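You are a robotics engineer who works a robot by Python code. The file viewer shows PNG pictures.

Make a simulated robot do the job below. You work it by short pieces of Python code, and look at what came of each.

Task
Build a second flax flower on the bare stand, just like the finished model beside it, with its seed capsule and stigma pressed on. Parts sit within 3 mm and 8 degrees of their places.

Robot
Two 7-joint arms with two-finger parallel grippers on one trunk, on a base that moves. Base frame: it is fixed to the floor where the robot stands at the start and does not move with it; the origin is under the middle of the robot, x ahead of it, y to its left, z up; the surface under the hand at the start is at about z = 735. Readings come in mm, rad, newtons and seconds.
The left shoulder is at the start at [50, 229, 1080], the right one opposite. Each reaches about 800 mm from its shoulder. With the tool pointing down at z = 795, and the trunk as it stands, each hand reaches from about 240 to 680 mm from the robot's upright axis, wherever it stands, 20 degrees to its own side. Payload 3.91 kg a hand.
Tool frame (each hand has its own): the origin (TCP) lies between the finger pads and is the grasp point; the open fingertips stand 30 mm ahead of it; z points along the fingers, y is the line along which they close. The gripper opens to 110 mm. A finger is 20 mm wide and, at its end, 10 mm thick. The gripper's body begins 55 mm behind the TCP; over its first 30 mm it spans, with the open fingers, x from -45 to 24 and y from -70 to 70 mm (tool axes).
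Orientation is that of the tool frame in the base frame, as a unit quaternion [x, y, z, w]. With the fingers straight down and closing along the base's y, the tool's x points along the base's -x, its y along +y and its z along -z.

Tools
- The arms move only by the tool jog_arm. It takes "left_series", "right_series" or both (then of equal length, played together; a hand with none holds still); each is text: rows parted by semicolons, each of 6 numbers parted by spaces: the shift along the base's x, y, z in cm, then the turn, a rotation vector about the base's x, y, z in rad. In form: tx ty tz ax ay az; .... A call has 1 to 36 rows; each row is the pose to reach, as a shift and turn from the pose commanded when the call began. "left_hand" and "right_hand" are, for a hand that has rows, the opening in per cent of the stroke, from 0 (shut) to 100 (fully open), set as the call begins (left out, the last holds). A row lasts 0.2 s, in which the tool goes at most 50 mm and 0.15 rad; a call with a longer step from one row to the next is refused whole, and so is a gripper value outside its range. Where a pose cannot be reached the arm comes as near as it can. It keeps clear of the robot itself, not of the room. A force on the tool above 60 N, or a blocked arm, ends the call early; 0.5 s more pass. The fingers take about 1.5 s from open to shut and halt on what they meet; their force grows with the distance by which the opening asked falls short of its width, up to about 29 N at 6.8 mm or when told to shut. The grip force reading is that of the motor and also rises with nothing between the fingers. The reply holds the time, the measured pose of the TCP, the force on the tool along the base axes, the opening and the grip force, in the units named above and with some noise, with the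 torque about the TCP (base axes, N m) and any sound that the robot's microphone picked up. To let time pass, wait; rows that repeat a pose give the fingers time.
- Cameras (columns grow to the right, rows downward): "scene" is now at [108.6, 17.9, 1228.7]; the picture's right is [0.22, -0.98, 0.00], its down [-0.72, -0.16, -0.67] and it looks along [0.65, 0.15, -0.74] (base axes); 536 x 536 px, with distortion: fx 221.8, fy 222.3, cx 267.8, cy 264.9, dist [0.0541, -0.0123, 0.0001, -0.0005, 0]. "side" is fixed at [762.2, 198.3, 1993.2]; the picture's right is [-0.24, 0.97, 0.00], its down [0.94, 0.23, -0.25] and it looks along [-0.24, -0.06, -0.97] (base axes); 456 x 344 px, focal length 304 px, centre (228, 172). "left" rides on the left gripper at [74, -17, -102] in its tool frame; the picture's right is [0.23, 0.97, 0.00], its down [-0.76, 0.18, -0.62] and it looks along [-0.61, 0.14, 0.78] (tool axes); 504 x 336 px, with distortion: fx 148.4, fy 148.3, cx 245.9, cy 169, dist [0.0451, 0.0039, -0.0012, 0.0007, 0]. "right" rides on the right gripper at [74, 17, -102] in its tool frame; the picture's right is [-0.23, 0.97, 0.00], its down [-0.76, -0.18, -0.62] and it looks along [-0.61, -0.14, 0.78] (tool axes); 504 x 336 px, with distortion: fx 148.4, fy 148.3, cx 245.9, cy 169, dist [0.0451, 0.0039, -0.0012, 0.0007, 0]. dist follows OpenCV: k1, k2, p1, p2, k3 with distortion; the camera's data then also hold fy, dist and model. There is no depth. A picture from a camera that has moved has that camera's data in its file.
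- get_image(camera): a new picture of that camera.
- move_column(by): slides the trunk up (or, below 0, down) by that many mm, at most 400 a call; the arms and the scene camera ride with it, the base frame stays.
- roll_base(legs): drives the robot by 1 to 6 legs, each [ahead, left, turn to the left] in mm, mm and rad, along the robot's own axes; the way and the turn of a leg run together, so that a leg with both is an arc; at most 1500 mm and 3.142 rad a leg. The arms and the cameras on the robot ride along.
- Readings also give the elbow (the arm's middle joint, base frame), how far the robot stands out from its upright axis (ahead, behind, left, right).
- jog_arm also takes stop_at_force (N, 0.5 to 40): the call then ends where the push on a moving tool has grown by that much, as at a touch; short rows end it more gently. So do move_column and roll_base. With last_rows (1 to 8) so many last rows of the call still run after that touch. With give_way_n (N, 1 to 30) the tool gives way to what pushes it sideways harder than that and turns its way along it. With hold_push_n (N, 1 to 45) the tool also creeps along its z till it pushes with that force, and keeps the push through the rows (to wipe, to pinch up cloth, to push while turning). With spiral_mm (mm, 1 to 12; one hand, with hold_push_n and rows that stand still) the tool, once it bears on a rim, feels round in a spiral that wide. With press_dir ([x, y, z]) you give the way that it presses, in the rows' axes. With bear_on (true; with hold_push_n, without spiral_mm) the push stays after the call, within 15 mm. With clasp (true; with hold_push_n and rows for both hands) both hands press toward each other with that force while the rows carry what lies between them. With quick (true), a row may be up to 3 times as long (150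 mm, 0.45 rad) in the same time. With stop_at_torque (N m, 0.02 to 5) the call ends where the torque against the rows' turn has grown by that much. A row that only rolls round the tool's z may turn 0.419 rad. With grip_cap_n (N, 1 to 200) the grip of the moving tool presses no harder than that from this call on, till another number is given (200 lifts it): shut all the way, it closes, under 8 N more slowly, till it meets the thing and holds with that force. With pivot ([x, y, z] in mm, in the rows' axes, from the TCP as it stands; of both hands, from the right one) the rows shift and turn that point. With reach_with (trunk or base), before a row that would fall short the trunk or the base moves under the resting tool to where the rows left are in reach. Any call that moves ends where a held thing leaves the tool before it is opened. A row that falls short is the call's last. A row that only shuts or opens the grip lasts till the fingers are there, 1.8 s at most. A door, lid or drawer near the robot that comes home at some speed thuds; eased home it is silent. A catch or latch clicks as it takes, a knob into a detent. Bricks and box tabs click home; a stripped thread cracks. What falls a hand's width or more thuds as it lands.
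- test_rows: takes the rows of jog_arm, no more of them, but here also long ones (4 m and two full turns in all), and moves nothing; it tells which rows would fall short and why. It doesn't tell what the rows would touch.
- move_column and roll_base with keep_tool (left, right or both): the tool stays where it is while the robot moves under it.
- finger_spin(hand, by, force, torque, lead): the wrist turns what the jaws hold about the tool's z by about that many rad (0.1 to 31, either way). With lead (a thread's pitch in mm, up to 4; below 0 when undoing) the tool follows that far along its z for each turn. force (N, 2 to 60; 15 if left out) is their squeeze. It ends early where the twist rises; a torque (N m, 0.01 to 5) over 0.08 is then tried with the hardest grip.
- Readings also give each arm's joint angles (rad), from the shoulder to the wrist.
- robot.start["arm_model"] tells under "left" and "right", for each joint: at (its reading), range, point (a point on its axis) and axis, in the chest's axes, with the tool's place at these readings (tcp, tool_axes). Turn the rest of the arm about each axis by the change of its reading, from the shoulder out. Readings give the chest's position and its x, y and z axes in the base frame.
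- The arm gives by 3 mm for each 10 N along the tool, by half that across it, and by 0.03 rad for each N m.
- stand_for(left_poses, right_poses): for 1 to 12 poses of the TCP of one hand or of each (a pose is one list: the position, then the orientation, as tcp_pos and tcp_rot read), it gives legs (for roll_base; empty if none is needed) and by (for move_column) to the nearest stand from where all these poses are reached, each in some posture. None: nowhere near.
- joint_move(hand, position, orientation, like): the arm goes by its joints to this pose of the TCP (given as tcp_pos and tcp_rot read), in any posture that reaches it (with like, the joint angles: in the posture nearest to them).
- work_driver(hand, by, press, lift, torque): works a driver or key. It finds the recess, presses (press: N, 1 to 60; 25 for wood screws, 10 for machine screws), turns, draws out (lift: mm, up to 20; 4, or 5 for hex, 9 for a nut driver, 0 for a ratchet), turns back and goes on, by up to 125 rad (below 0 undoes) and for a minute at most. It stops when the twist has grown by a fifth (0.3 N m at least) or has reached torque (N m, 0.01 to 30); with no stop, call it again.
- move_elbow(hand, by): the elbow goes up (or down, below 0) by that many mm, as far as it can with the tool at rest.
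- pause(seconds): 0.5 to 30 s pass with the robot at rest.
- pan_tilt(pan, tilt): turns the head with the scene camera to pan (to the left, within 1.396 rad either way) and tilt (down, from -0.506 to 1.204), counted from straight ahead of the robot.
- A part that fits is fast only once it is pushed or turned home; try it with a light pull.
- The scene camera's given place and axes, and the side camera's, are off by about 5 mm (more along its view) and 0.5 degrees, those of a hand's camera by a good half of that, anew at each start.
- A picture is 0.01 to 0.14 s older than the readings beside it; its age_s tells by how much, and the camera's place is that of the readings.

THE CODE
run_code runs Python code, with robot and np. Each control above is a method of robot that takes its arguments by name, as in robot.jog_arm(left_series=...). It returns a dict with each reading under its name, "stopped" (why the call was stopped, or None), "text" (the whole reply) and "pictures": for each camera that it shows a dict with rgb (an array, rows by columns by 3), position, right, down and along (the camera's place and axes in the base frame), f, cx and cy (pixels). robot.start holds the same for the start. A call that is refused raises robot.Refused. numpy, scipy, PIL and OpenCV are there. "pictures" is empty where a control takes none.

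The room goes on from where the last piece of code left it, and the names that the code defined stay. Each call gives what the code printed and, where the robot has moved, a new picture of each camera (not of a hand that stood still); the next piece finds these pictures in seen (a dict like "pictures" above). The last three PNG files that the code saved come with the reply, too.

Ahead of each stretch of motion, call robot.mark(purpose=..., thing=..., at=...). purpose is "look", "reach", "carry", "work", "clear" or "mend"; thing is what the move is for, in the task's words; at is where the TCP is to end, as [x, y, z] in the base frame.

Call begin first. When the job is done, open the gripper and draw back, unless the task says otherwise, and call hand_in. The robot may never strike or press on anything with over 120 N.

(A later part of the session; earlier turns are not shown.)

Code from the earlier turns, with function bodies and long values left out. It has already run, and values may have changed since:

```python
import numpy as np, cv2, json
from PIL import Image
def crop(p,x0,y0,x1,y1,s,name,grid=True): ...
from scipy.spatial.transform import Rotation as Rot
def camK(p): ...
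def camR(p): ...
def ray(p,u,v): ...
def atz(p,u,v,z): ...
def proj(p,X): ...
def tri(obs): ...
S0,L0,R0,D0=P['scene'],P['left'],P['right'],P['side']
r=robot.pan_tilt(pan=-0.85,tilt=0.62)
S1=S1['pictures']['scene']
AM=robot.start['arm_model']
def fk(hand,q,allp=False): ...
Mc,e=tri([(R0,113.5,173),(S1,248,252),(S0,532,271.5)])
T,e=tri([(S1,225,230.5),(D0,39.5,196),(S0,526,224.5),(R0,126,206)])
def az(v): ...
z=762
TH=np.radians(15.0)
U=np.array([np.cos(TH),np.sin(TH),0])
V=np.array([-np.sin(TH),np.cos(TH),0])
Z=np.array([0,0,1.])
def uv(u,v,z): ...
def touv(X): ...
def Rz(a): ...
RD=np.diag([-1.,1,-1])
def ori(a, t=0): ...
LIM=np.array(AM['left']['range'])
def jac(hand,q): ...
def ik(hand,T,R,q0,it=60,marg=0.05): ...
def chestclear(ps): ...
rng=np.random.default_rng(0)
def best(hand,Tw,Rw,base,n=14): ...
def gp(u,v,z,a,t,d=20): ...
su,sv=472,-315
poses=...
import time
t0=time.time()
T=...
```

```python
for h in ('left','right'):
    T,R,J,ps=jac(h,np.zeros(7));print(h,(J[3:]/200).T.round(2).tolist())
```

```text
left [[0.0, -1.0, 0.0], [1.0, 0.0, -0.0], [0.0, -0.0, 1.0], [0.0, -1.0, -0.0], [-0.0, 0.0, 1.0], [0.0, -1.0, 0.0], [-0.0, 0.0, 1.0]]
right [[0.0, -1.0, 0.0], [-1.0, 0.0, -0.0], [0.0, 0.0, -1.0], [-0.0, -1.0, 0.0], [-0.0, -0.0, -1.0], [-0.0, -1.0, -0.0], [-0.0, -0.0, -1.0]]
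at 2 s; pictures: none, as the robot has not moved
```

```python
def rv(ax,a): return Rot.from_rotvec(np.outer(np.atleast_1d(a),ax)).as_matrix()
PSI=np.radians(np.arange(-180,180,6.))
def aik(hand,T,R):
    # all postures (chest frame); returns q (n,7), elbow (n,3), wrist
    if hand=='right':
        M=np.diag([1.,-1,1]);q,E,W=aik('left',M@T,M@R@M);return q,E*[1,-1,1],W*[1,-1,1]
    S=np.array([50,229,0.]);W=T-190*R[:,2];d=W-S;L=np.linalg.norm(d)
    a=np.array([20,0,-310.]);b=np.array([-20,0,-300.]);la,lb=np.linalg.norm(a),np.linalg.norm(b)
    c=(L*L-la*la-lb*lb)/(2*la*lb)
    if abs(c)>1: return np.zeros((0,7)),np.zeros((0,3)),W
    q4=np.arccos(c)+np.arctan2(20,310)+np.arctan2(20,300)
    R4=rv([0,-1,0],q4)[0];w0=a+R4@b;n=d/L;w0/=np.linalg.norm(w0)
    ax=np.cross(w0,n);Rr=Rot.from_rotvec(ax/np.linalg.norm(ax)*np.arccos(np.clip(w0@n,-1,1))).as_matrix()
    R3=rv(n,PSI)@Rr
    e=Rot.from_matrix(R3).as_euler('YXZ');q123=np.c_[-e[:,0],e[:,1],e[:,2]]
    alt=np.c_[q123[:,0]+np.pi,np.pi-q123[:,1],q123[:,2]+np.pi]
    Rw=np.transpose(R3@R4,(0,2,1))@R@RD.T
    e=Rot.from_matrix(Rw).as_euler('ZYZ');w1=np.c_[e[:,0],-e[:,1],e[:,2]];w2=np.c_[e[:,0]+np.pi,e[:,1],e[:,2]+np.pi]
    E=S+R3@a;Q=[]
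    for s in (q123,alt):
        for w in (w1,w2): Q.append(np.c_[s,np.full(len(s),q4),w])
    Q=np.vstack(Q);Q=(Q+np.pi)%(2*np.pi)-np.pi
    return Q,np.tile(E,(4,1)),W
def margins(hand,T,R,fam=None,zc=1080):
    Q,E,W=aik(hand,T,R)
    if len(Q)==0: return Q,E,np.zeros(0)
    m=np.minimum(Q-LIM[:,0],LIM[:,1]-Q).min(1)
    S=np.array([50,229. if hand=='left' else -229.,0])
    pts=np.concatenate([S+(E-S)[:,None]*np.linspace(.6,1,3)[None,:,None],E[:,None]+(W-E)[:,None]*np.linspace(0,1,6)[None,:,None]],1)
    cl=(np.hypot(pts[...,0]/170,pts[...,1]/160).min(1)-1)*165-50
    m=np.minimum(m,cl/100);m=np.minimum(m,(605-np.linalg.norm(W-S))/100)
    m=np.minimum(m,(E[:,2]+zc-900)/100)
    if fam is not None: m[np.sign(Q[:,5])!=fam]=-9
    return Q,E,m
def best(hand,Tw,Rw,base,fam=None):
    x,y,h,zc=base;Rb=Rz(h)
    Q,E,m=margins(hand,Rb.T@(Tw-np.array([x,y,zc])),Rb.T@Rw,fam,zc)
    if len(m)==0: return -1,None,None
    i=m.argmax();return m[i],Q[i],E[i]
q=np.array(robot.start['left_joint angles']);T,R=fk('left',q);Q,E,W=aik('left',T,R);print(Q[np.abs(Q-q).max(1).argmin()],q)
q=np.array(robot.start['right_joint angles']);T,R=fk('right',q);Q,E,W=aik('right',T,R);print(Q[np.abs(Q-q).max(1).argmin()],q)
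keys=[k for k in poses if not k.endswith('T')]
res=[]
for u0 in (20,60,100):
  for v0 in (-60,-100,-140,-180):
    for h in (-40,-30,-20,-10,0):
      for zc in (1080,1140,1200):
        p=uv(u0,v0,0);b=(p[0],p[1],h,zc)
        ms=[best('left',*poses[k],b,-1)[0] for k in keys]
        res.append((np.sort(ms)[:2].mean(),min(ms),u0,v0,h,zc,keys[int(np.argmin(ms))]))
res.sort(reverse=True)
for r_ in res[:15]: print(r_)
```

```text
[-0.28  2.01  0.38  1.88  1.99 -1.51  0.45] [-0.3   1.99  0.42  1.88  1.98 -1.53  0.46]
[ 1.74  0.29 -1.21  1.38 -1.48  2.   -1.99] [ 1.75  0.29 -1.22  1.38 -1.47  2.   -2.  ]
(np.float64(0.24769602683639727), np.float64(0.2128466343309956), 20, -100, -20, 1200, 'pf72')
(np.float64(0.2476334314576858), np.float64(0.24234397826172582), 20, -140, -20, 1140, 'lf low B')
(np.float64(0.23845542484874693), np.float64(0.22227670162775004), 20, -100, -20, 1140, 'sl pick')
(np.float64(0.2300681700574249), np.float64(0.22795520538294078), 20, -140, -10, 1140, 'lf low B')
(np.float64(0.2200786628391318), np.float64(0.1956704534613083), 60, -180, -10, 1140, 'lf low B')
(np.float64(0.2045390344366261), np.float64(0.19249115190122978), 20, -140, -20, 1200, 'pf72')
(np.float64(0.20435690744501733), np.float64(0.10735385656197671), 20, -60, -30, 1200, 'pf72')
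(np.float64(0.20251113283357822), np.float64(0.19411184222068067), 60, -180, -10, 1200, 'pf72')
(np.float64(0.20219353894547634), np.float64(0.19528093375374184), 20, -60, -20, 1140, 'lf low B')
(np.float64(0.20107368032132092), np.float64(0.20073326227818772), 60, -140, -10, 1200, 'lf low B')
(np.float64(0.20061124306542327), np.float64(0.19491758939574405), 60, -140, -10, 1140, 'lf low B')
(np.float64(0.18994035926523847), np.float64(0.15953028651151646), 20, -140, -10, 1080, 'sl pick')
(np.float64(0.18524050584502705), np.float64(0.14665214697225792), 20, -140, -10, 1200, 'pet5')
(np.float64(0.18333012877541766), np.float64(0.11764406065597122), 60, -100, -20, 1200, 'pf72')
(np.float64(0.18000501480243608), np.float64(0.06149373276670986), 20, -180, -10, 1140, 'pet5')
at 2 s; pictures: none, as the robot has not moved
```

```python
def snap(cam,n=6):
    ps=[robot.get_image(camera=cam)['pictures'][cam] for _ in range(n)]
    p=dict(ps[-1]);p['f32']=np.mean([q['rgb'].astype(np.float32) for q in ps],0);p['rgb']=np.clip(p['f32']+.5,0,255).astype(np.uint8)
    for k in ('position','right','down','along'): p[k]=np.mean([q[k] for q in ps],0)
    p['sd']=np.std([q['position'] for q in ps],0),np.std([q['along'] for q in ps],0)*1000
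    return p
L0=snap('left');R0=snap('right');D0=snap('side');S1=snap('scene')
print(L0['sd'],R0['sd'],L0['position'],r['left_tcp_pos'],r['left_tcp_rot'])
print(robot.get_image(camera='left')['text'])
p=uv(30,-125,0);b=(p[0],p[1],-18,1150);print(b)
for k in poses:
    m,q,E=best('left',*poses[k],b,-1);print(k,round(m,2),q,E)
crop(L0,120,70,310,190,7,'a.png');crop(R0,0,150,150,260,8,'b.png');crop(D0,0,125,90,205,12,'c.png')
```

```text
(array([0., 0., 0.]), array([0., 0., 0.])) (array([0., 0., 0.]), array([0., 0., 0.])) [ 310.9  378.1 1109.4] [384.7, 394.1, 1009.1] [-0.001, 1.0, 0.0, 0.0]
taken
(np.float64(61.330155426487146), np.float64(-112.97615693305792), -18, 1150)
sl pick 0.25 [-0.78  0.43  0.39  2.26  0.12 -0.97  0.72] [-132.22  364.53 -211.96]
sl top 0.47 [ 2.    0.17 -2.1   1.93  1.26 -1.5   2.33] [334.1  264.85 120.41]
sl low 0.45 [ 1.39  0.18 -2.08  1.69  0.73 -1.56  2.36] [351.52 265.97 -64.96]
lf pick T 0.38 [ 1.25  1.7  -2.18  1.63  2.46 -1.15  0.68] [ 23.48 538.49  -3.3 ]
lf top T 0.25 [ 1.97 -0.15 -2.24  1.38  1.77 -1.74 -0.48] [335.17 166.22 106.  ]
lf low T 0.24 [ 1.49 -0.16 -2.2   1.16  1.39 -1.74 -0.41] [351.72 164.26 -35.69]
lf pick B 0.51 [ 1.15  1.75 -2.06  1.73  2.34 -1.05 -2.37] [ 11.41 537.16   7.12]
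lf top B 0.3 [ 1.97 -0.08 -2.18  1.42  1.76 -1.7   2.66] [338.48 189.39 108.22]
lf low B 0.27 [ 1.5  -0.08 -2.12  1.23  1.38 -1.7   2.73] [356.22 187.74 -32.  ]
calyx 0.56 [ 0.43  2.01 -1.71  1.8   2.11 -0.36 -0.05] [  0.17 518.02 102.4 ]
pet1 0.78 [ 1.31  1.38 -1.66  1.65  1.49 -1.22  0.86] [124.2  529.85 -22.05]
pet5 0.51 [ 1.52  0.78  2.03  1.   -1.78 -1.19 -1.18] [256.86 459.97 -19.04]
st5 0.64 [ 1.35  0.68  1.92  1.4  -1.43 -1.34 -1.55] [271.56 438.97 -57.67]
top 0.58 [ 2.04  0.4  -1.92  1.58  2.   -1.42  0.77] [314.27 333.52 125.44]
pf0 0.57 [ 1.96  0.39 -2.    1.34  1.98 -1.4   1.41] [325.05 330.86 102.32]
pf72 0.24 [ 2.28  0.5  -2.32  1.78  2.14 -1.16  2.75] [270.91 365.86 170.2 ]
pf144 0.59 [ 1.98  0.53 -1.84  1.93  1.88 -1.4  -1.87] [307.01 368.26 105.13]
pf216 0.64 [ 1.98  0.23 -1.9   1.58  1.98 -1.35 -0.7 ] [332.76 282.7  116.88]
pf288 0.57 [ 1.91  0.17 -1.94  1.21  2.   -1.42  0.26] [343.14 263.58  96.81]
at 2 s; pictures: a.png, b.png, c.png
```

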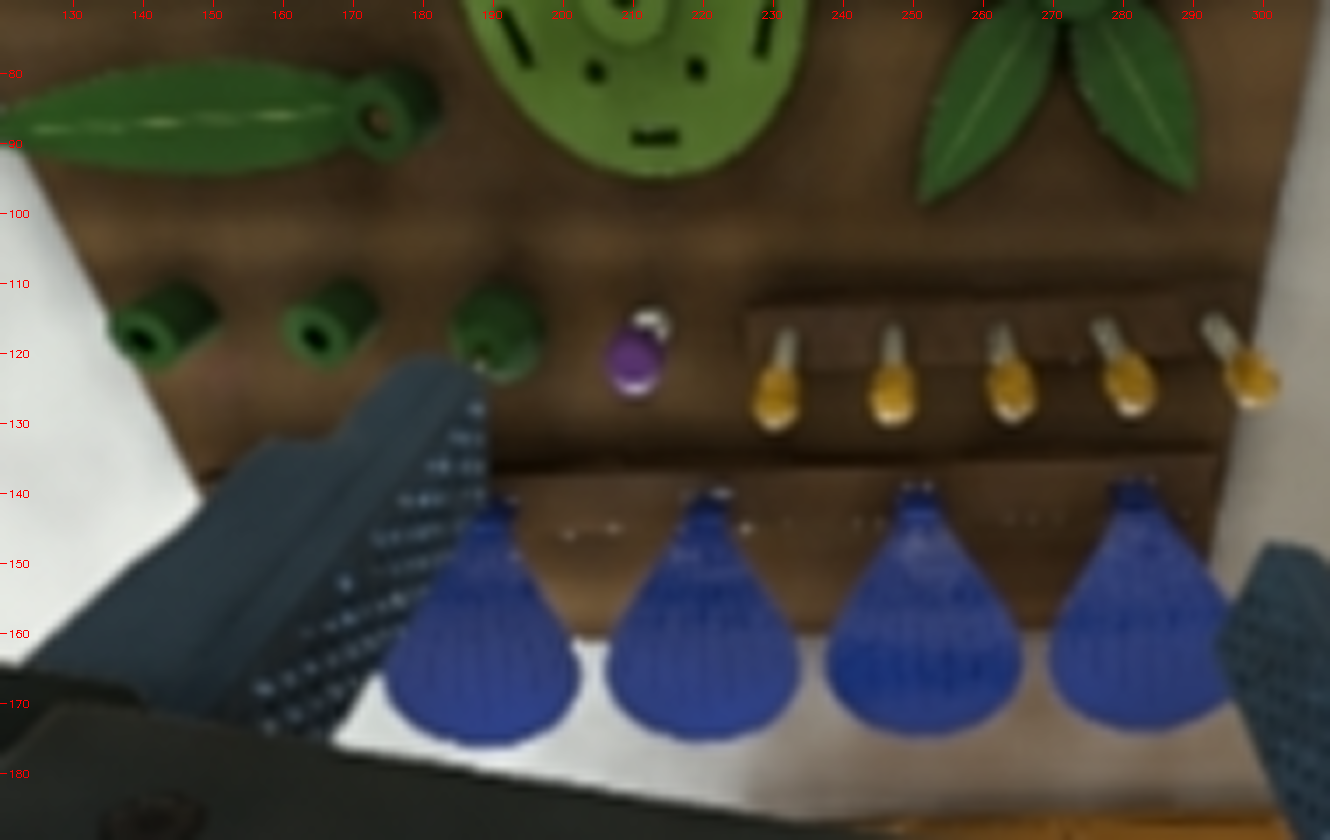

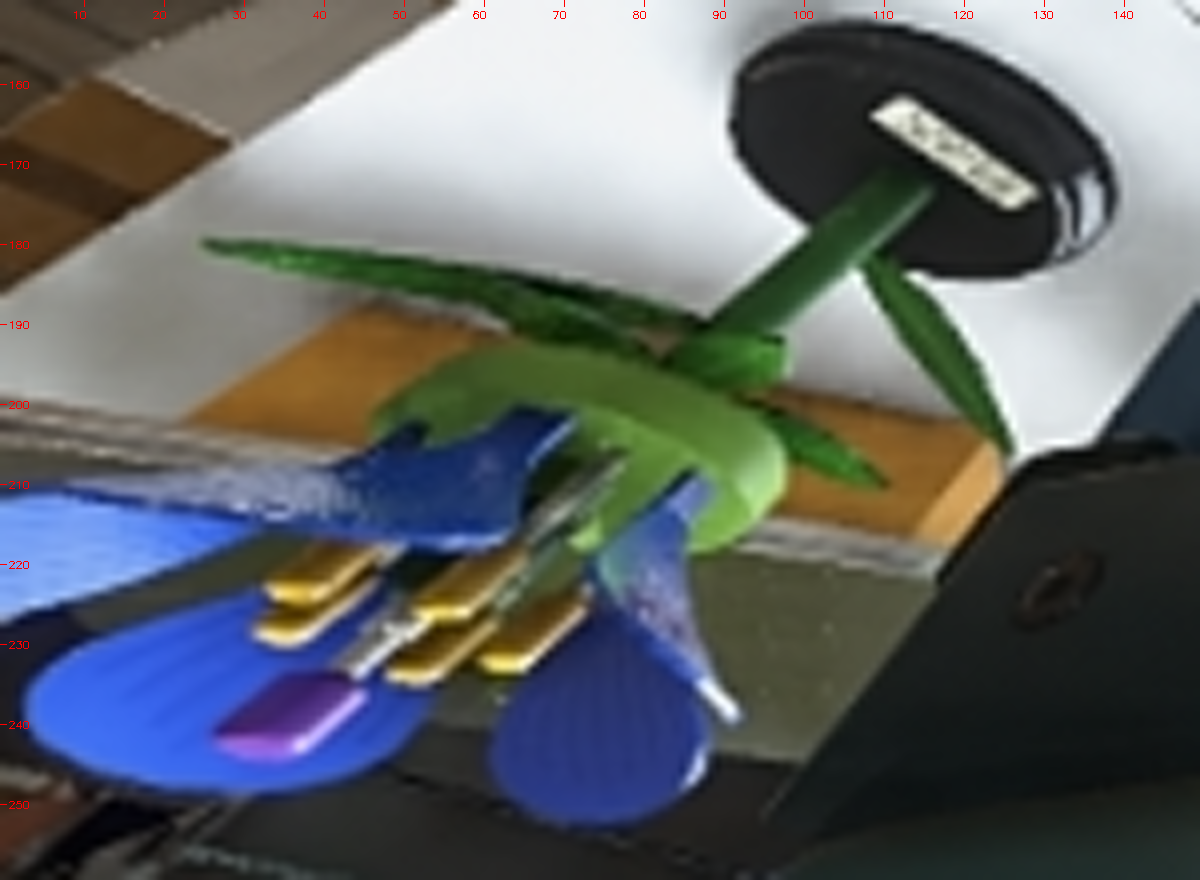

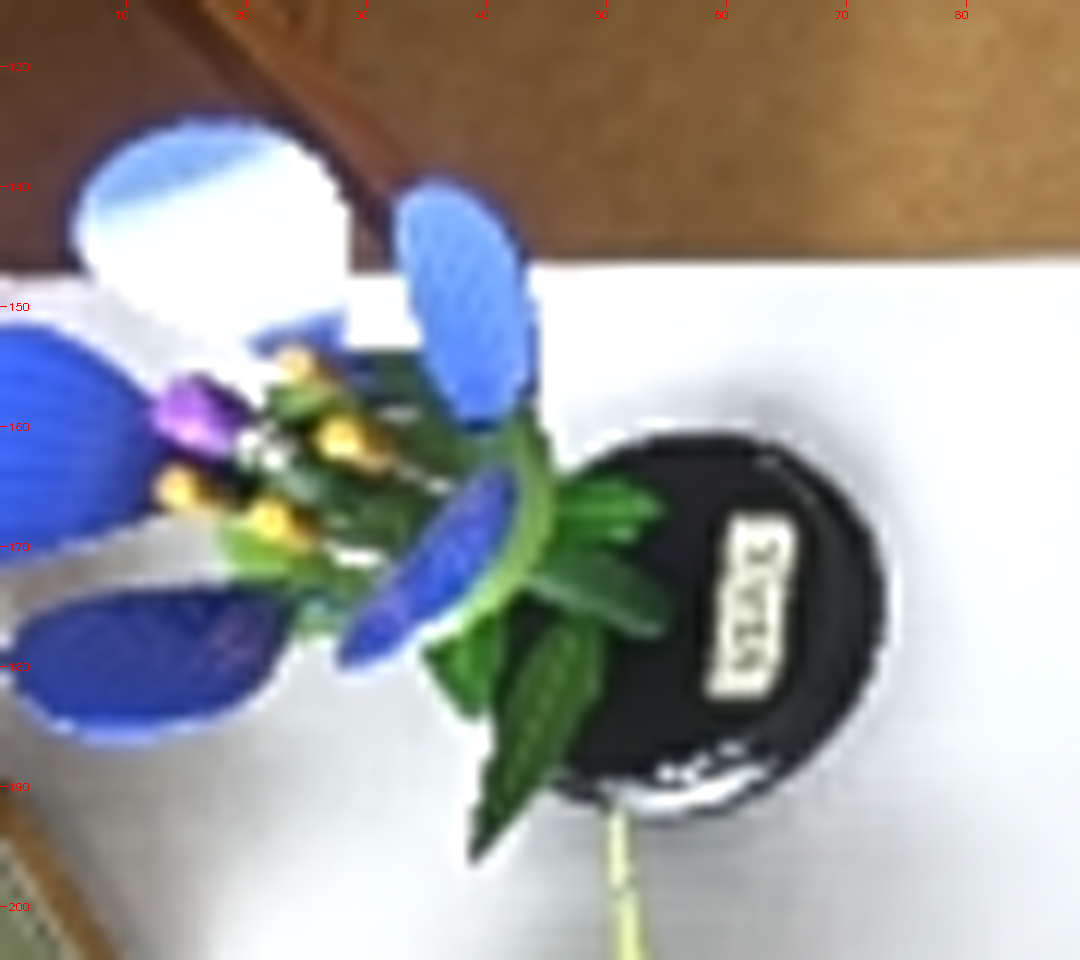

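```python
def show(r,hs=('left','right')):
    print('t',r['clock'],'stopped',r['stopped'])
    for h in hs:
        print(h,'uvz',touv(r[h+'_tcp_pos']),'F',r[h+'_contact_force'],'T',r[h+'_ft_torque'],'gap',r[h+'_finger_gap'],'gf',r[h+'_grasp_force'],'q',r[h+'_joint angles'])
    print('chest',r['chest position'],r['robot x, y, heading'])
robot.mark(purpose="reach",thing="tray of flower parts and bare stand",at=[549,143,1079])
r=robot.move_column(by=70)
r=robot.roll_base(legs=[[78,-102,np.radians(-18)]]);show(r);print(r['text'])
```

```text
t 5.0 stopped None
left uvz [ 567.58   -4.87 1077.3 ] F [0.3, -0.9, 0.0] T [0.01, 0.02, 0.01] gap 110.1 gf 0.0 q [-0.3, 1.986, 0.419, 1.883, 1.976, -1.532, 0.456]
right uvz [ 398.75 -435.96 1145.6 ] F [-0.1, -0.5, -0.2] T [-0.02, -0.01, 0.0] gap 109.8 gf 0.1 q [1.747, 0.29, -1.216, 1.382, -1.47, 1.997, -1.995]
chest [61.4, -112.9, 1150.1] [61.4, -113.6, -0.316]
clock: 5.0
left_tcp_pos: [549.5, 142.2, 1077.3]
left_tcp_rot: [0.157, 0.988, 0.0, 0.001]
left_contact_force: [0.3, -0.9, 0.0]
left_ft_torque: [0.01, 0.02, 0.01]
left_finger_gap: 110.1
left_grasp_force: 0.0
left_joint angles: [-0.3, 1.986, 0.419, 1.883, 1.976, -1.532, 0.456]
left_elbow: [323.0, 339.3, 1269.6]
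right_tcp_pos: [498.0, -317.9, 1145.6]
right_tcp_rot: [0.157, 0.988, 0.0, 0.0]
right_contact_force: [-0.1, -0.5, -0.2]
right_ft_torque: [-0.02, -0.01, 0.0]
right_finger_gap: 109.8
right_grasp_force: 0.1
right_joint angles: [1.747, 0.29, -1.216, 1.382, -1.47, 1.997, -1.995]
right_elbow: [298.5, -507.5, 1211.0]
trunk travel left (down, up): [-370.0, 133.0]
robot x, y, heading: [61.4, -113.6, -0.316]
stands out: [522.0, 295.0, 580.0, 370.0]
chest position: [61.4, -112.9, 1150.1]
chest axes: [[0.9505, -0.3107, -0.0001], [0.3107, 0.9505, 0.0001], [0.0001, -0.0002, 1.0]]
head pan, tilt: [-0.85, 0.621]
at 5 s; pictures: scene, right, left, side
```

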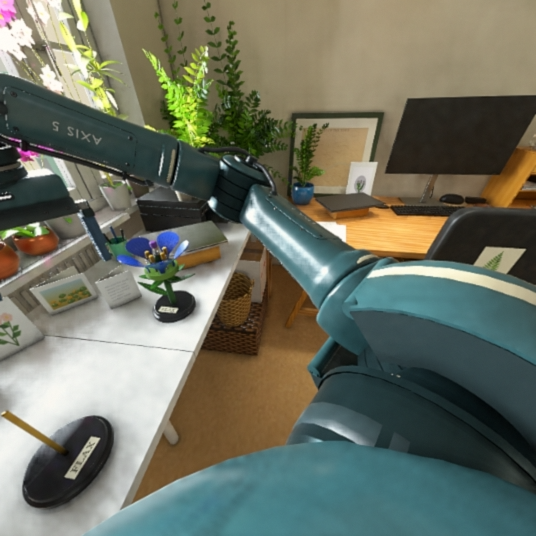

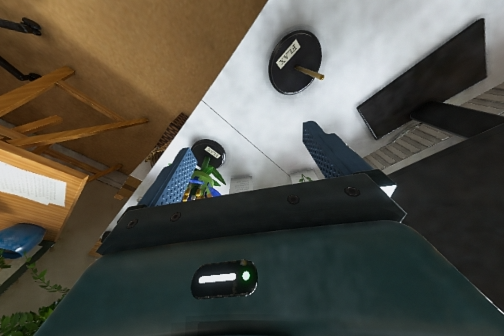

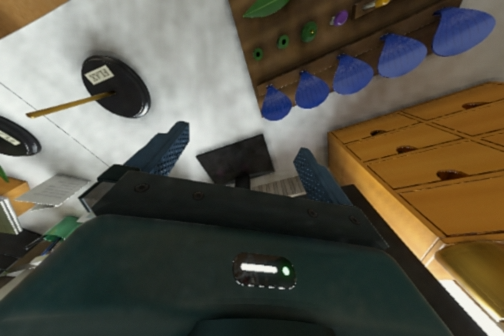

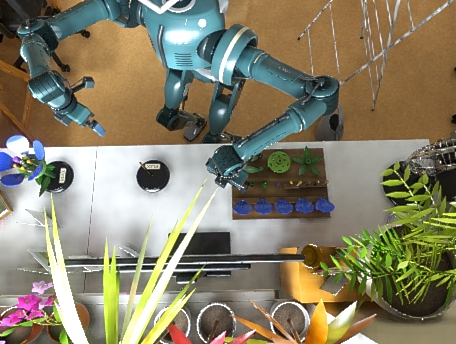

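```python
L1=snap('left');R1=snap('right');S2=snap('scene');D1=snap('side')
crop(S2,110,220,210,330,10,'a.png');crop(R1,170,125,250,205,12,'b.png');crop(L1,230,0,504,130,5,'c.png')
```

```text
at 5 s; pictures: a.png, b.png, c.png
```

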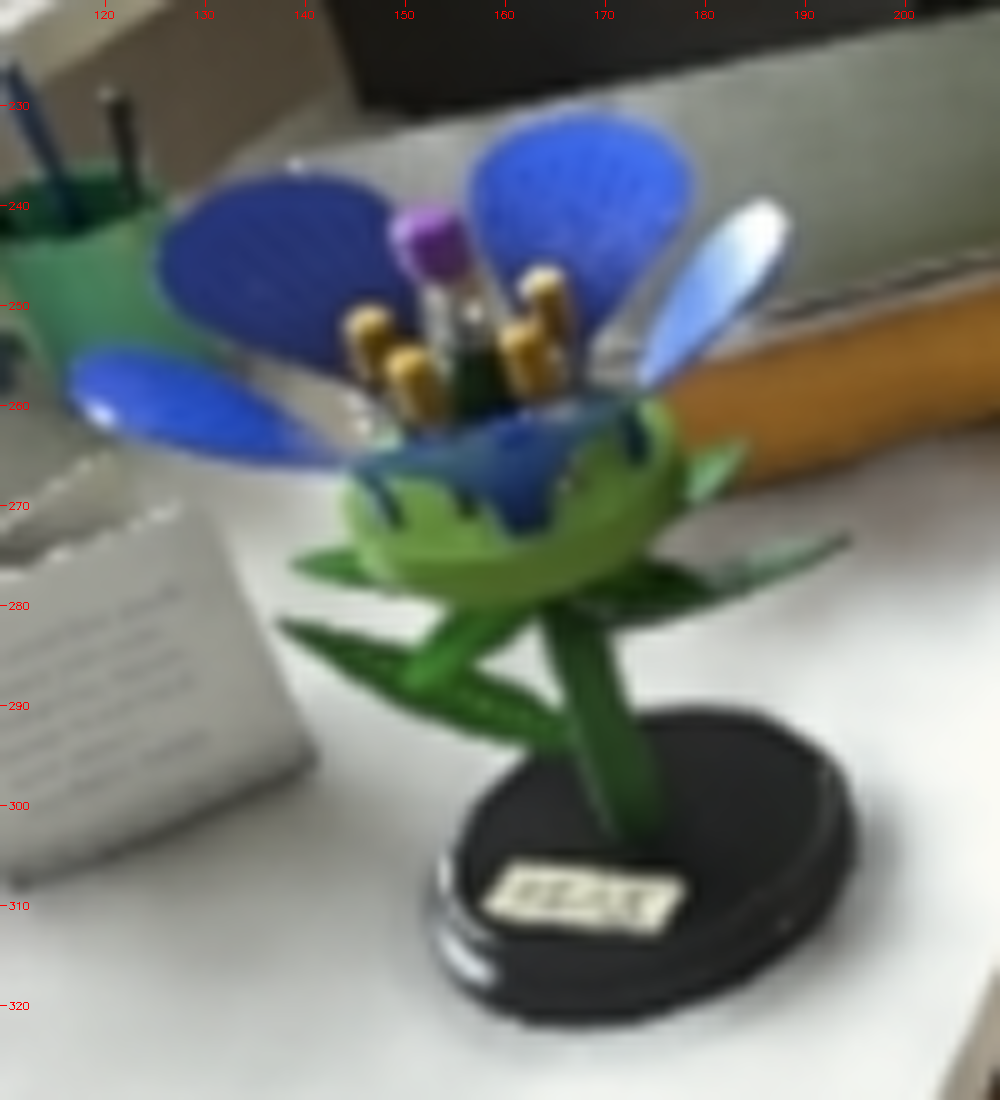

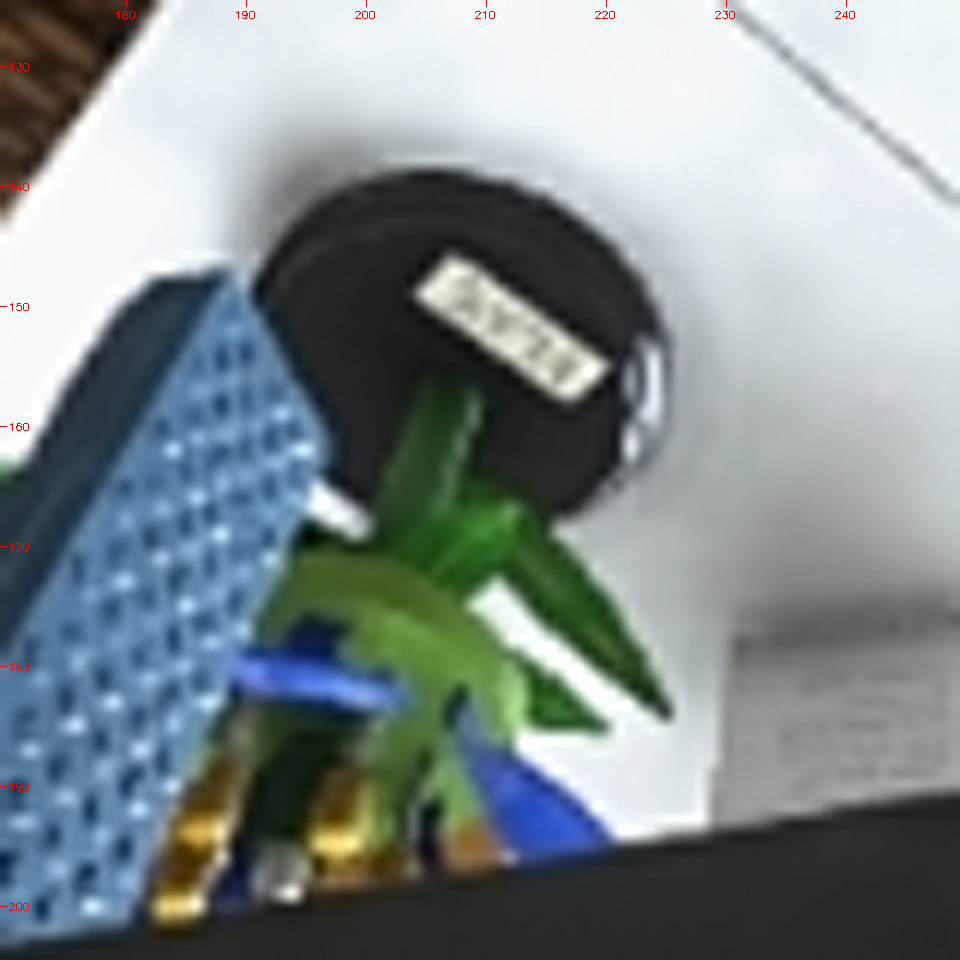

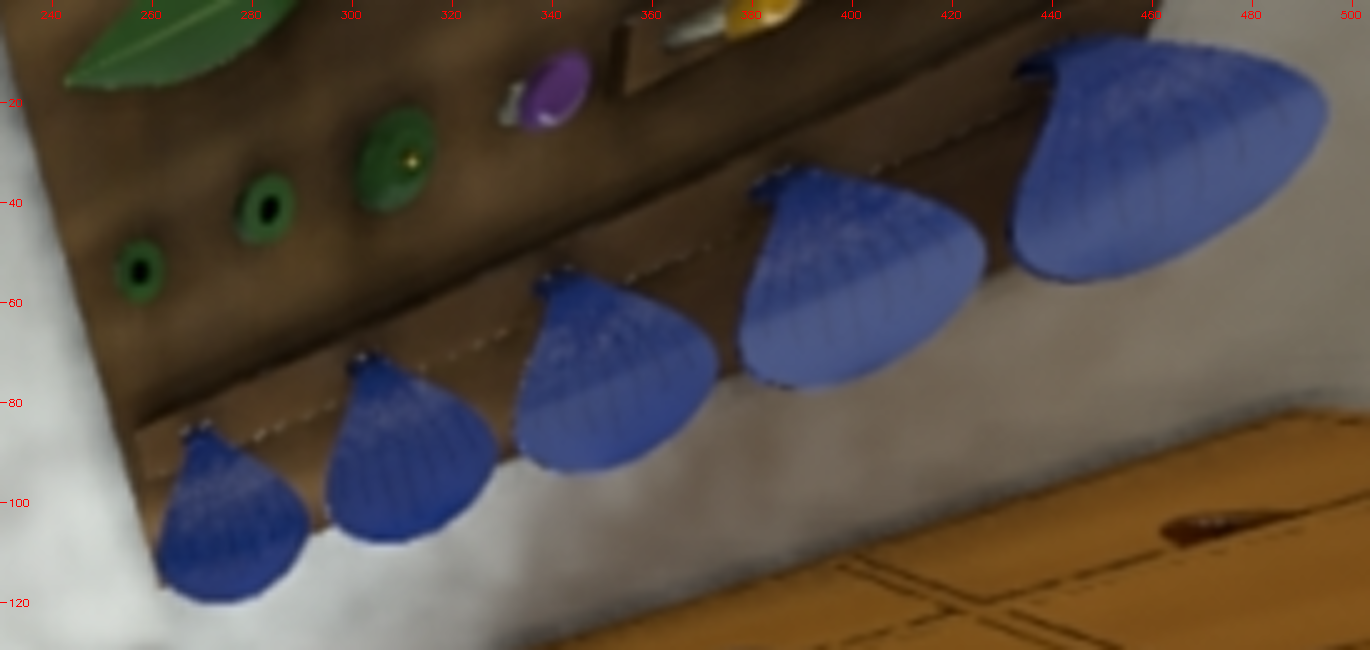

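```python
def qR(q): return Rot.from_quat(np.array(q,float)).as_matrix()
pairs={'left':[],'right':[]}
def addpair(h,p,r): pairs[h].append((qR(r[h+'_tcp_rot']).T@camR(p).T, qR(r[h+'_tcp_rot']).T@(np.array(p['position'])-r[h+'_tcp_pos'])))
addpair('left',L0,robot.start);addpair('right',R0,robot.start);addpair('left',L1,r);addpair('right',R1,r)
for h in pairs:
    for M,t in pairs[h]: print(h,np.round(M.T,4).tolist(),t)
def mount(h):
    return Rot.from_matrix([m for m,t in pairs[h]]).mean().as_matrix(),np.mean([t for m,t in pairs[h]],0)
def vcam(h,T,R):
    M,t=mount(h);C=R@M;p={k:v for k,v in (L0 if h=='left' else R0).items() if k in('f','fy','cx','cy','dist')}
    p.update(position=T+R@t,right=C[:,0],down=C[:,1],along=C[:,2]);return p
BASE=(61.4,-112.9,np.degrees(-0.316),1150)
def circ(c,r,n=40): a=np.linspace(0,2*np.pi,n);return np.array(c)+r*np.c_[np.cos(a),np.sin(a),0*a]
def flower(u,v): return [circ(uv(u,v,750),65),circ(uv(u,v,920),47),circ(uv(u,v,990),100),np.linspace(uv(u,v,760),uv(u,v,1010),10),circ(uv(u,v,842),100)]
ims=[]
for (u,v,z,a,t) in [(330,-560,930,0,62),(340,-560,930,-10,65),(350,-570,920,0,70),(330,-540,960,0,60)]:
    T,R=uv(u,v,z),ori(a,t);p=vcam('right',T,R);im=R0['rgb'].copy()//2
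    for c in flower(471,-735)+flower(472,-315): cv2.polylines(im,[proj(p,c).astype(np.int32)],False,(255,255,0))
    ims.append(im);print(touv(p['position']),best('right',T,R,BASE,1))
Image.fromarray(np.vstack([np.hstack(ims[:2]),np.hstack(ims[2:])])).save('a.png')
```

```text
left [[0.2253, 0.9743, -0.001], [-0.7616, 0.1755, -0.6239], [-0.6077, 0.1413, 0.7815]] [  73.83  -15.85 -100.3 ]
left [[0.2274, 0.9738, -0.0012], [-0.7627, 0.1773, -0.622], [-0.6055, 0.1424, 0.783]] [  73.17  -15.58 -102.25]
right [[-0.2297, 0.9733, 0.0002], [-0.761, -0.1794, -0.6235], [-0.6068, -0.1433, 0.7818]] [  72.76   17.65 -101.3 ]
right [[-0.2279, 0.9737, -0.0003], [-0.7613, -0.1784, -0.6233], [-0.607, -0.1418, 0.782]] [  74.17   16.84 -100.9 ]
[ 206.24 -542.76  912.59] (np.float64(0.37795443575230614), array([ 0.52,  1.13, -0.82,  2.13, -2.48,  0.54, -2.62]), array([ 133.97, -502.83, -120.28]))
[ 222.18 -521.72  906.14] (np.float64(0.16875279996506665), array([ 0.18,  0.77, -0.39,  2.16, -2.69,  0.81, -2.74]), array([ 109.36, -439.25, -220.84]))
[ 229.87 -552.76  885.54] (np.float64(0.3040289207808953), array([ 1.52,  1.12, -2.09,  2.02,  2.56,  0.39, -1.12]), array([ 198.64, -501.18,  -18.02]))
[ 205.71 -522.76  946.92] (np.float64(0.29822638598991835), array([ 0.47,  1.05, -0.66,  2.22, -2.4 ,  0.76, -2.69]), array([ 138.53, -492.54, -138.6 ]))
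at 5 s; pictures: a.png
```

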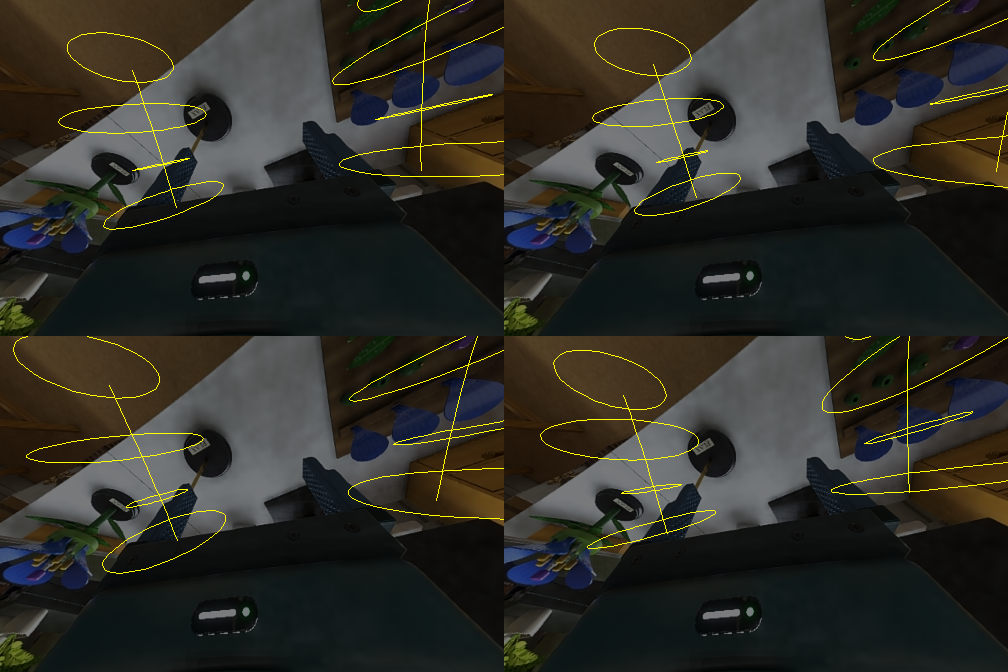

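```python
from scipy.spatial.transform import Slerp
from scipy.interpolate import PchipInterpolator
last=r
def cur(h): return np.array(last[h+'_tcp_pos'],float),qR(last[h+'_tcp_rot'])
def path(T0,R0_,wps,vmax=40,wmax=0.125,ease=True,sm=0.0):
    # wps: list of (T,R); returns a list of poses, corners rounded by sm (mm)
    Ts=[T0]+[np.array(w[0],float) for w in wps];Rs=[R0_]+[w[1] for w in wps]
    d=[max(np.linalg.norm(Ts[i+1]-Ts[i])/vmax,Rot.from_matrix(Rs[i+1]@Rs[i].T).magnitude()/wmax,1e-3) for i in range(len(wps))]
    s=np.r_[0,np.cumsum(d)];tot=s[-1]
    n=max(1,int(np.ceil(tot+(1.5 if ease and tot>1 else 0))))
    if ease and n>2:
        w=np.ones(n);w[0]=.55;w[-1]=.35
        if n>4:w[-2]=.75
    else: w=np.ones(n)
    ss=np.minimum(np.cumsum(w)/w.sum()*tot,tot)
    sl=Slerp(s,Rot.from_matrix(Rs));Ts=np.array(Ts)
    lin=lambda x:np.array([np.interp(x,s,Ts[:,k]) for k in range(3)])
    out=[]
    for x in ss:
        hw=min(sm/vmax,x,tot-x)
        T=np.mean([lin(x+k*hw) for k in np.linspace(-1,1,9)],0)
        out.append((T,sl(x).as_matrix()))
    return out
def rows(T0,R0_,ps): return '; '.join(' '.join('%.4f'%x for x in np.r_[(T-T0)/10,Rot.from_matrix(R@R0_.T).as_rotvec()]) for T,R in ps)
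def test(h,wps,**k):
    T0,R0_=cur(h);ps=path(T0,R0_,wps,**k);t=robot.test_rows(**{h+'_series':rows(T0,R0_,ps)});print(len(ps),t['text']);return t
LOG=[]
def go(h,wps,grip=None,hold=0,pk={},**kw):
    global last
    T0,R0_=cur(h);ps=path(T0,R0_,wps,**pk);ps+= [ps[-1]]*hold
    a={h+'_series':rows(T0,R0_,ps)}
    if grip is not None: a[h+'_hand']=float(np.clip(grip/110*100,0,100))
    last=robot.jog_arm(**a,**kw);LOG.append((h,wps[-1],last))
    if h in last['pictures']: addpair(h,last['pictures'][h],last)
    T,R=cur(h);show(last,(h,));print('  rows',len(ps),'err uvz',touv(T-wps[-1][0]),'rot deg',np.degrees(Rot.from_matrix(R@wps[-1][1].T).as_rotvec()))
    return last
W=[(uv(330,-560,930),ori(0,62))]
t=test('right',W)
```

```text
12 every row is in reach
at 5 s; pictures: scene, side
```

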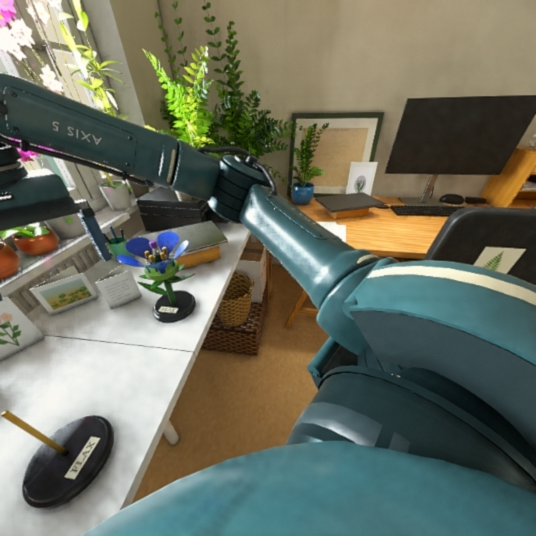

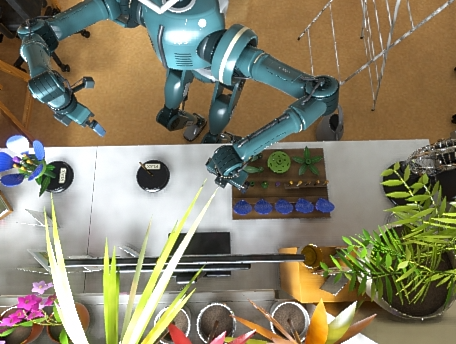

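```python
print(touv(atz(D1,55,28,100)))
robot.mark(purpose="look",thing="finished model",at=list(W[0][0]))
go('right',W,grip=0)
R2=snap('right');S3=snap('scene')
crop(R2,50,35,230,235,6,'a.png');crop(R2,340,0,504,190,5,'b.png')
print(pairs['right'][-1][1])
```

```text
[ -818.45 -1245.05   100.  ]
t 7.8 stopped None
right uvz [ 330.39 -560.1   928.7 ] F [0.1, 1.0, -0.5] T [0.01, 0.0, -0.01] gap 0.1 gf 23.4 q [0.93, 1.223, -1.311, 2.131, -2.683, 0.442, -2.279]
chest [62.6, -112.7, 1149.0] [61.6, -113.9, -0.316]
  rows 12 err uvz [ 0.39 -0.1  -1.3 ] rot deg [0.23 0.   0.01]
[  74.17   16.84 -100.9 ]
at 8 s; pictures: scene, right, side, a.png, b.png
```

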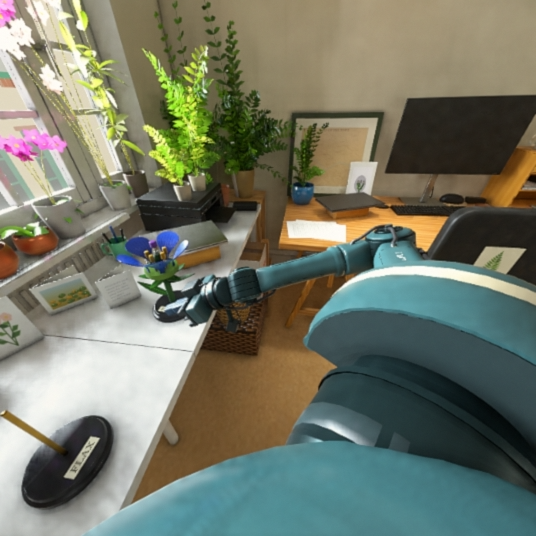

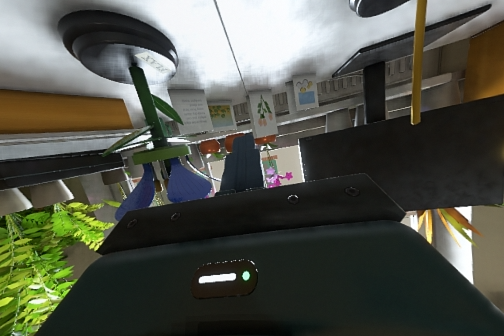

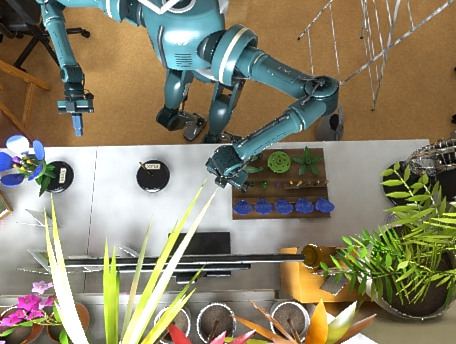

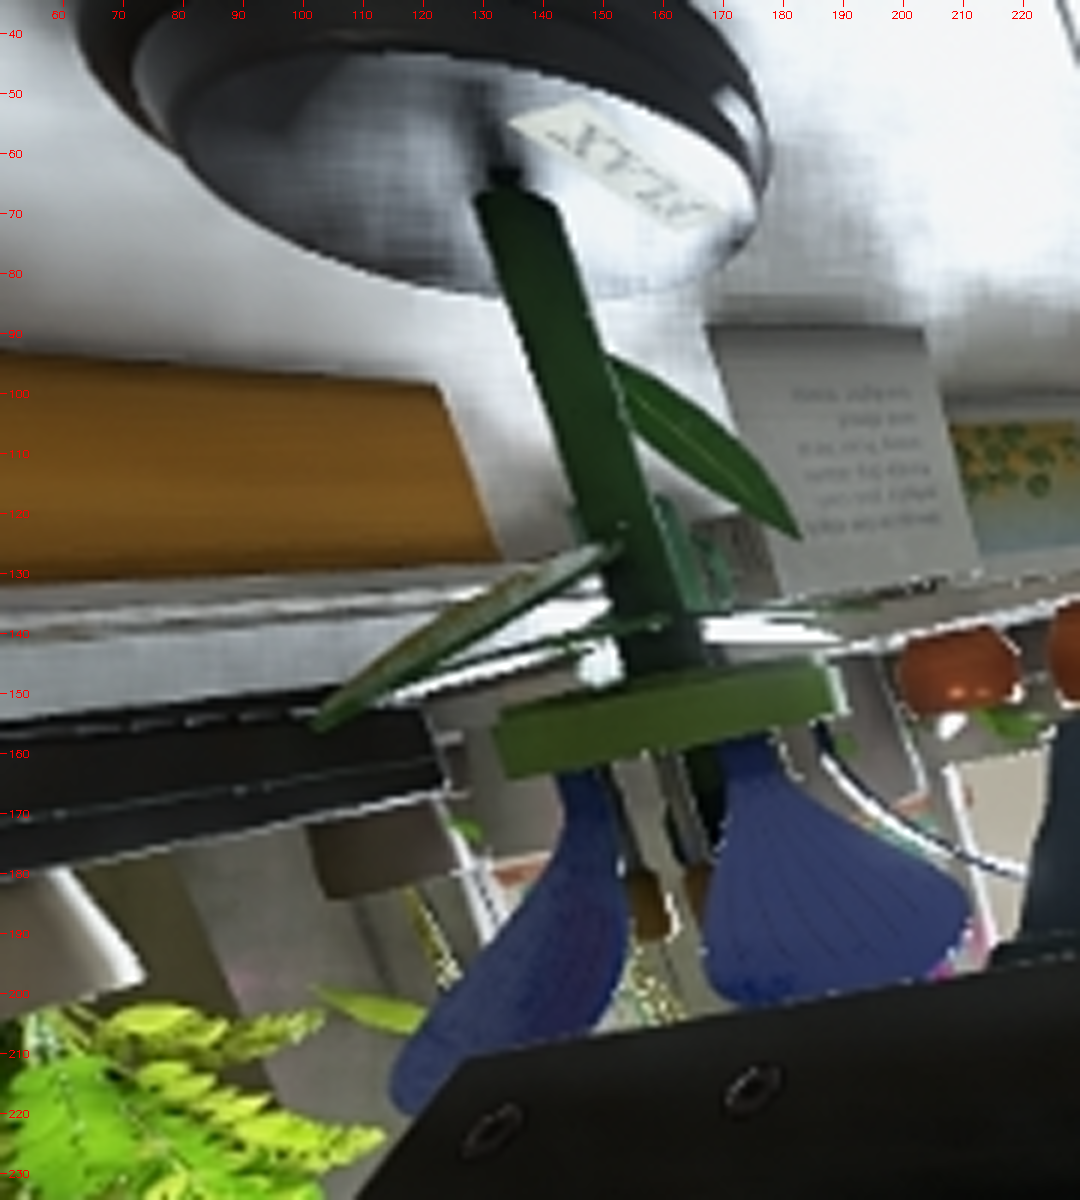

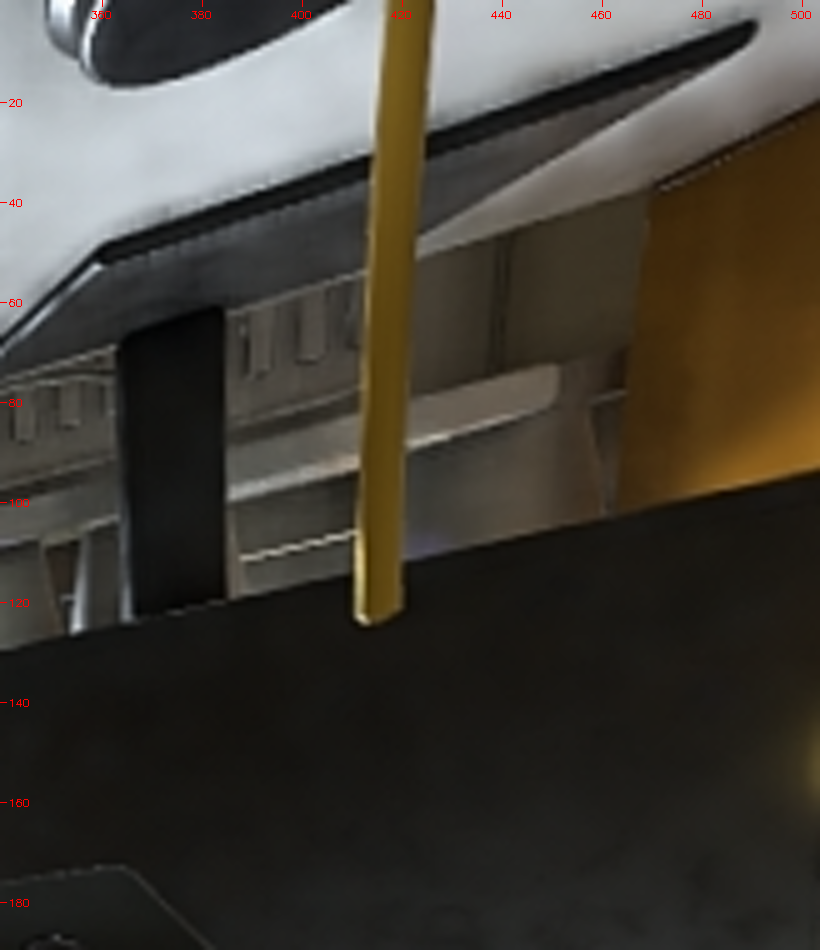

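```python
print(last['pictures'].keys());addpair('right',R2,last);print(pairs['right'][-1][1])
def samp(p,X,gain=1,gam=1):
    sh=X.shape[:-1];px=proj(p,X.reshape(-1,3)).astype(np.float32).reshape(*sh,2)
    dep=((X-np.array(p['position']))@np.array(p['along']));px[dep<1]=-99
    im=cv2.remap(p.get('f32',p['rgb'].astype(np.float32)),px[...,0],px[...,1],cv2.INTER_CUBIC)
    return np.ascontiguousarray((255*np.clip(im*gain/255,0,1)**gam).astype(np.uint8))
def ticks(im,x0,sx,y0,sy,st):
    H,Wd=im.shape[:2]
    xs=sorted([x0,x0+Wd/sx]);ys=sorted([y0,y0+H/sy])
    for x in np.arange(np.ceil(xs[0]/st)*st,xs[1],st):
        X=int(round((x-x0)*sx));cv2.line(im,(X,0),(X,7),(255,0,0),1);cv2.putText(im,'%g'%x,(X-12,19),0,0.35,(255,0,0),1)
    for y in np.arange(np.ceil(ys[0]/st)*st,ys[1],st):
        Y=int(round((y-y0)*sy));cv2.line(im,(0,Y),(7,Y),(255,0,0),1);cv2.putText(im,'%g'%y,(9,Y+4),0,0.35,(255,0,0),1)
    return im
def vview(p,c,w,z0,z1,s=4,st=10,**k):
    # vertical plane through c, facing the camera
    d=np.array(c)-p['position'];d[2]=0;d/=np.linalg.norm(d);rt=np.cross(d,Z)
    a,zz=np.meshgrid(np.arange(-w,w,1/s),np.arange(z1,z0,-1/s))
    X=np.array([c[0],c[1],0])+a[...,None]*rt+zz[...,None]*Z
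    return ticks(samp(p,X,**k),-w,s,z1,-s,st)
def tview(p,u,v,z,w,s=4,st=10,wv=None,**k):
    # horizontal plane: up = +u, right = -v
    wv=wv or w
    vv,uu=np.meshgrid(np.arange(v+wv,v-wv,-1/s),np.arange(u+w,u-w,-1/s))
    X=uu[...,None]*U+vv[...,None]*V+z*Z
    return ticks(samp(p,X,**k),v+wv,-s,u+w,-s,st)
def save(ims,name='a.png'):
    if not isinstance(ims,list): ims=[ims]
    H=max(i.shape[0] for i in ims);Image.fromarray(np.hstack([np.pad(i,((0,H-i.shape[0]),(0,2),(0,0))) for i in ims])).save(name)
save([vview(R2,uv(471,-735,0),90,735,1010,4,gam=.6),vview(R2,uv(472,-315,0),40,735,1010,4,gam=.6)])
save([vview(S2,uv(471,-735,0),125,735,1030,3,20,gam=.7),vview(R0,uv(471,-735,0),125,735,1030,3,20,gam=.7)],'b.png')
```

```text
dict_keys([])
[  74.01   16.37 -103.54]
at 8 s; pictures: a.png, b.png
```

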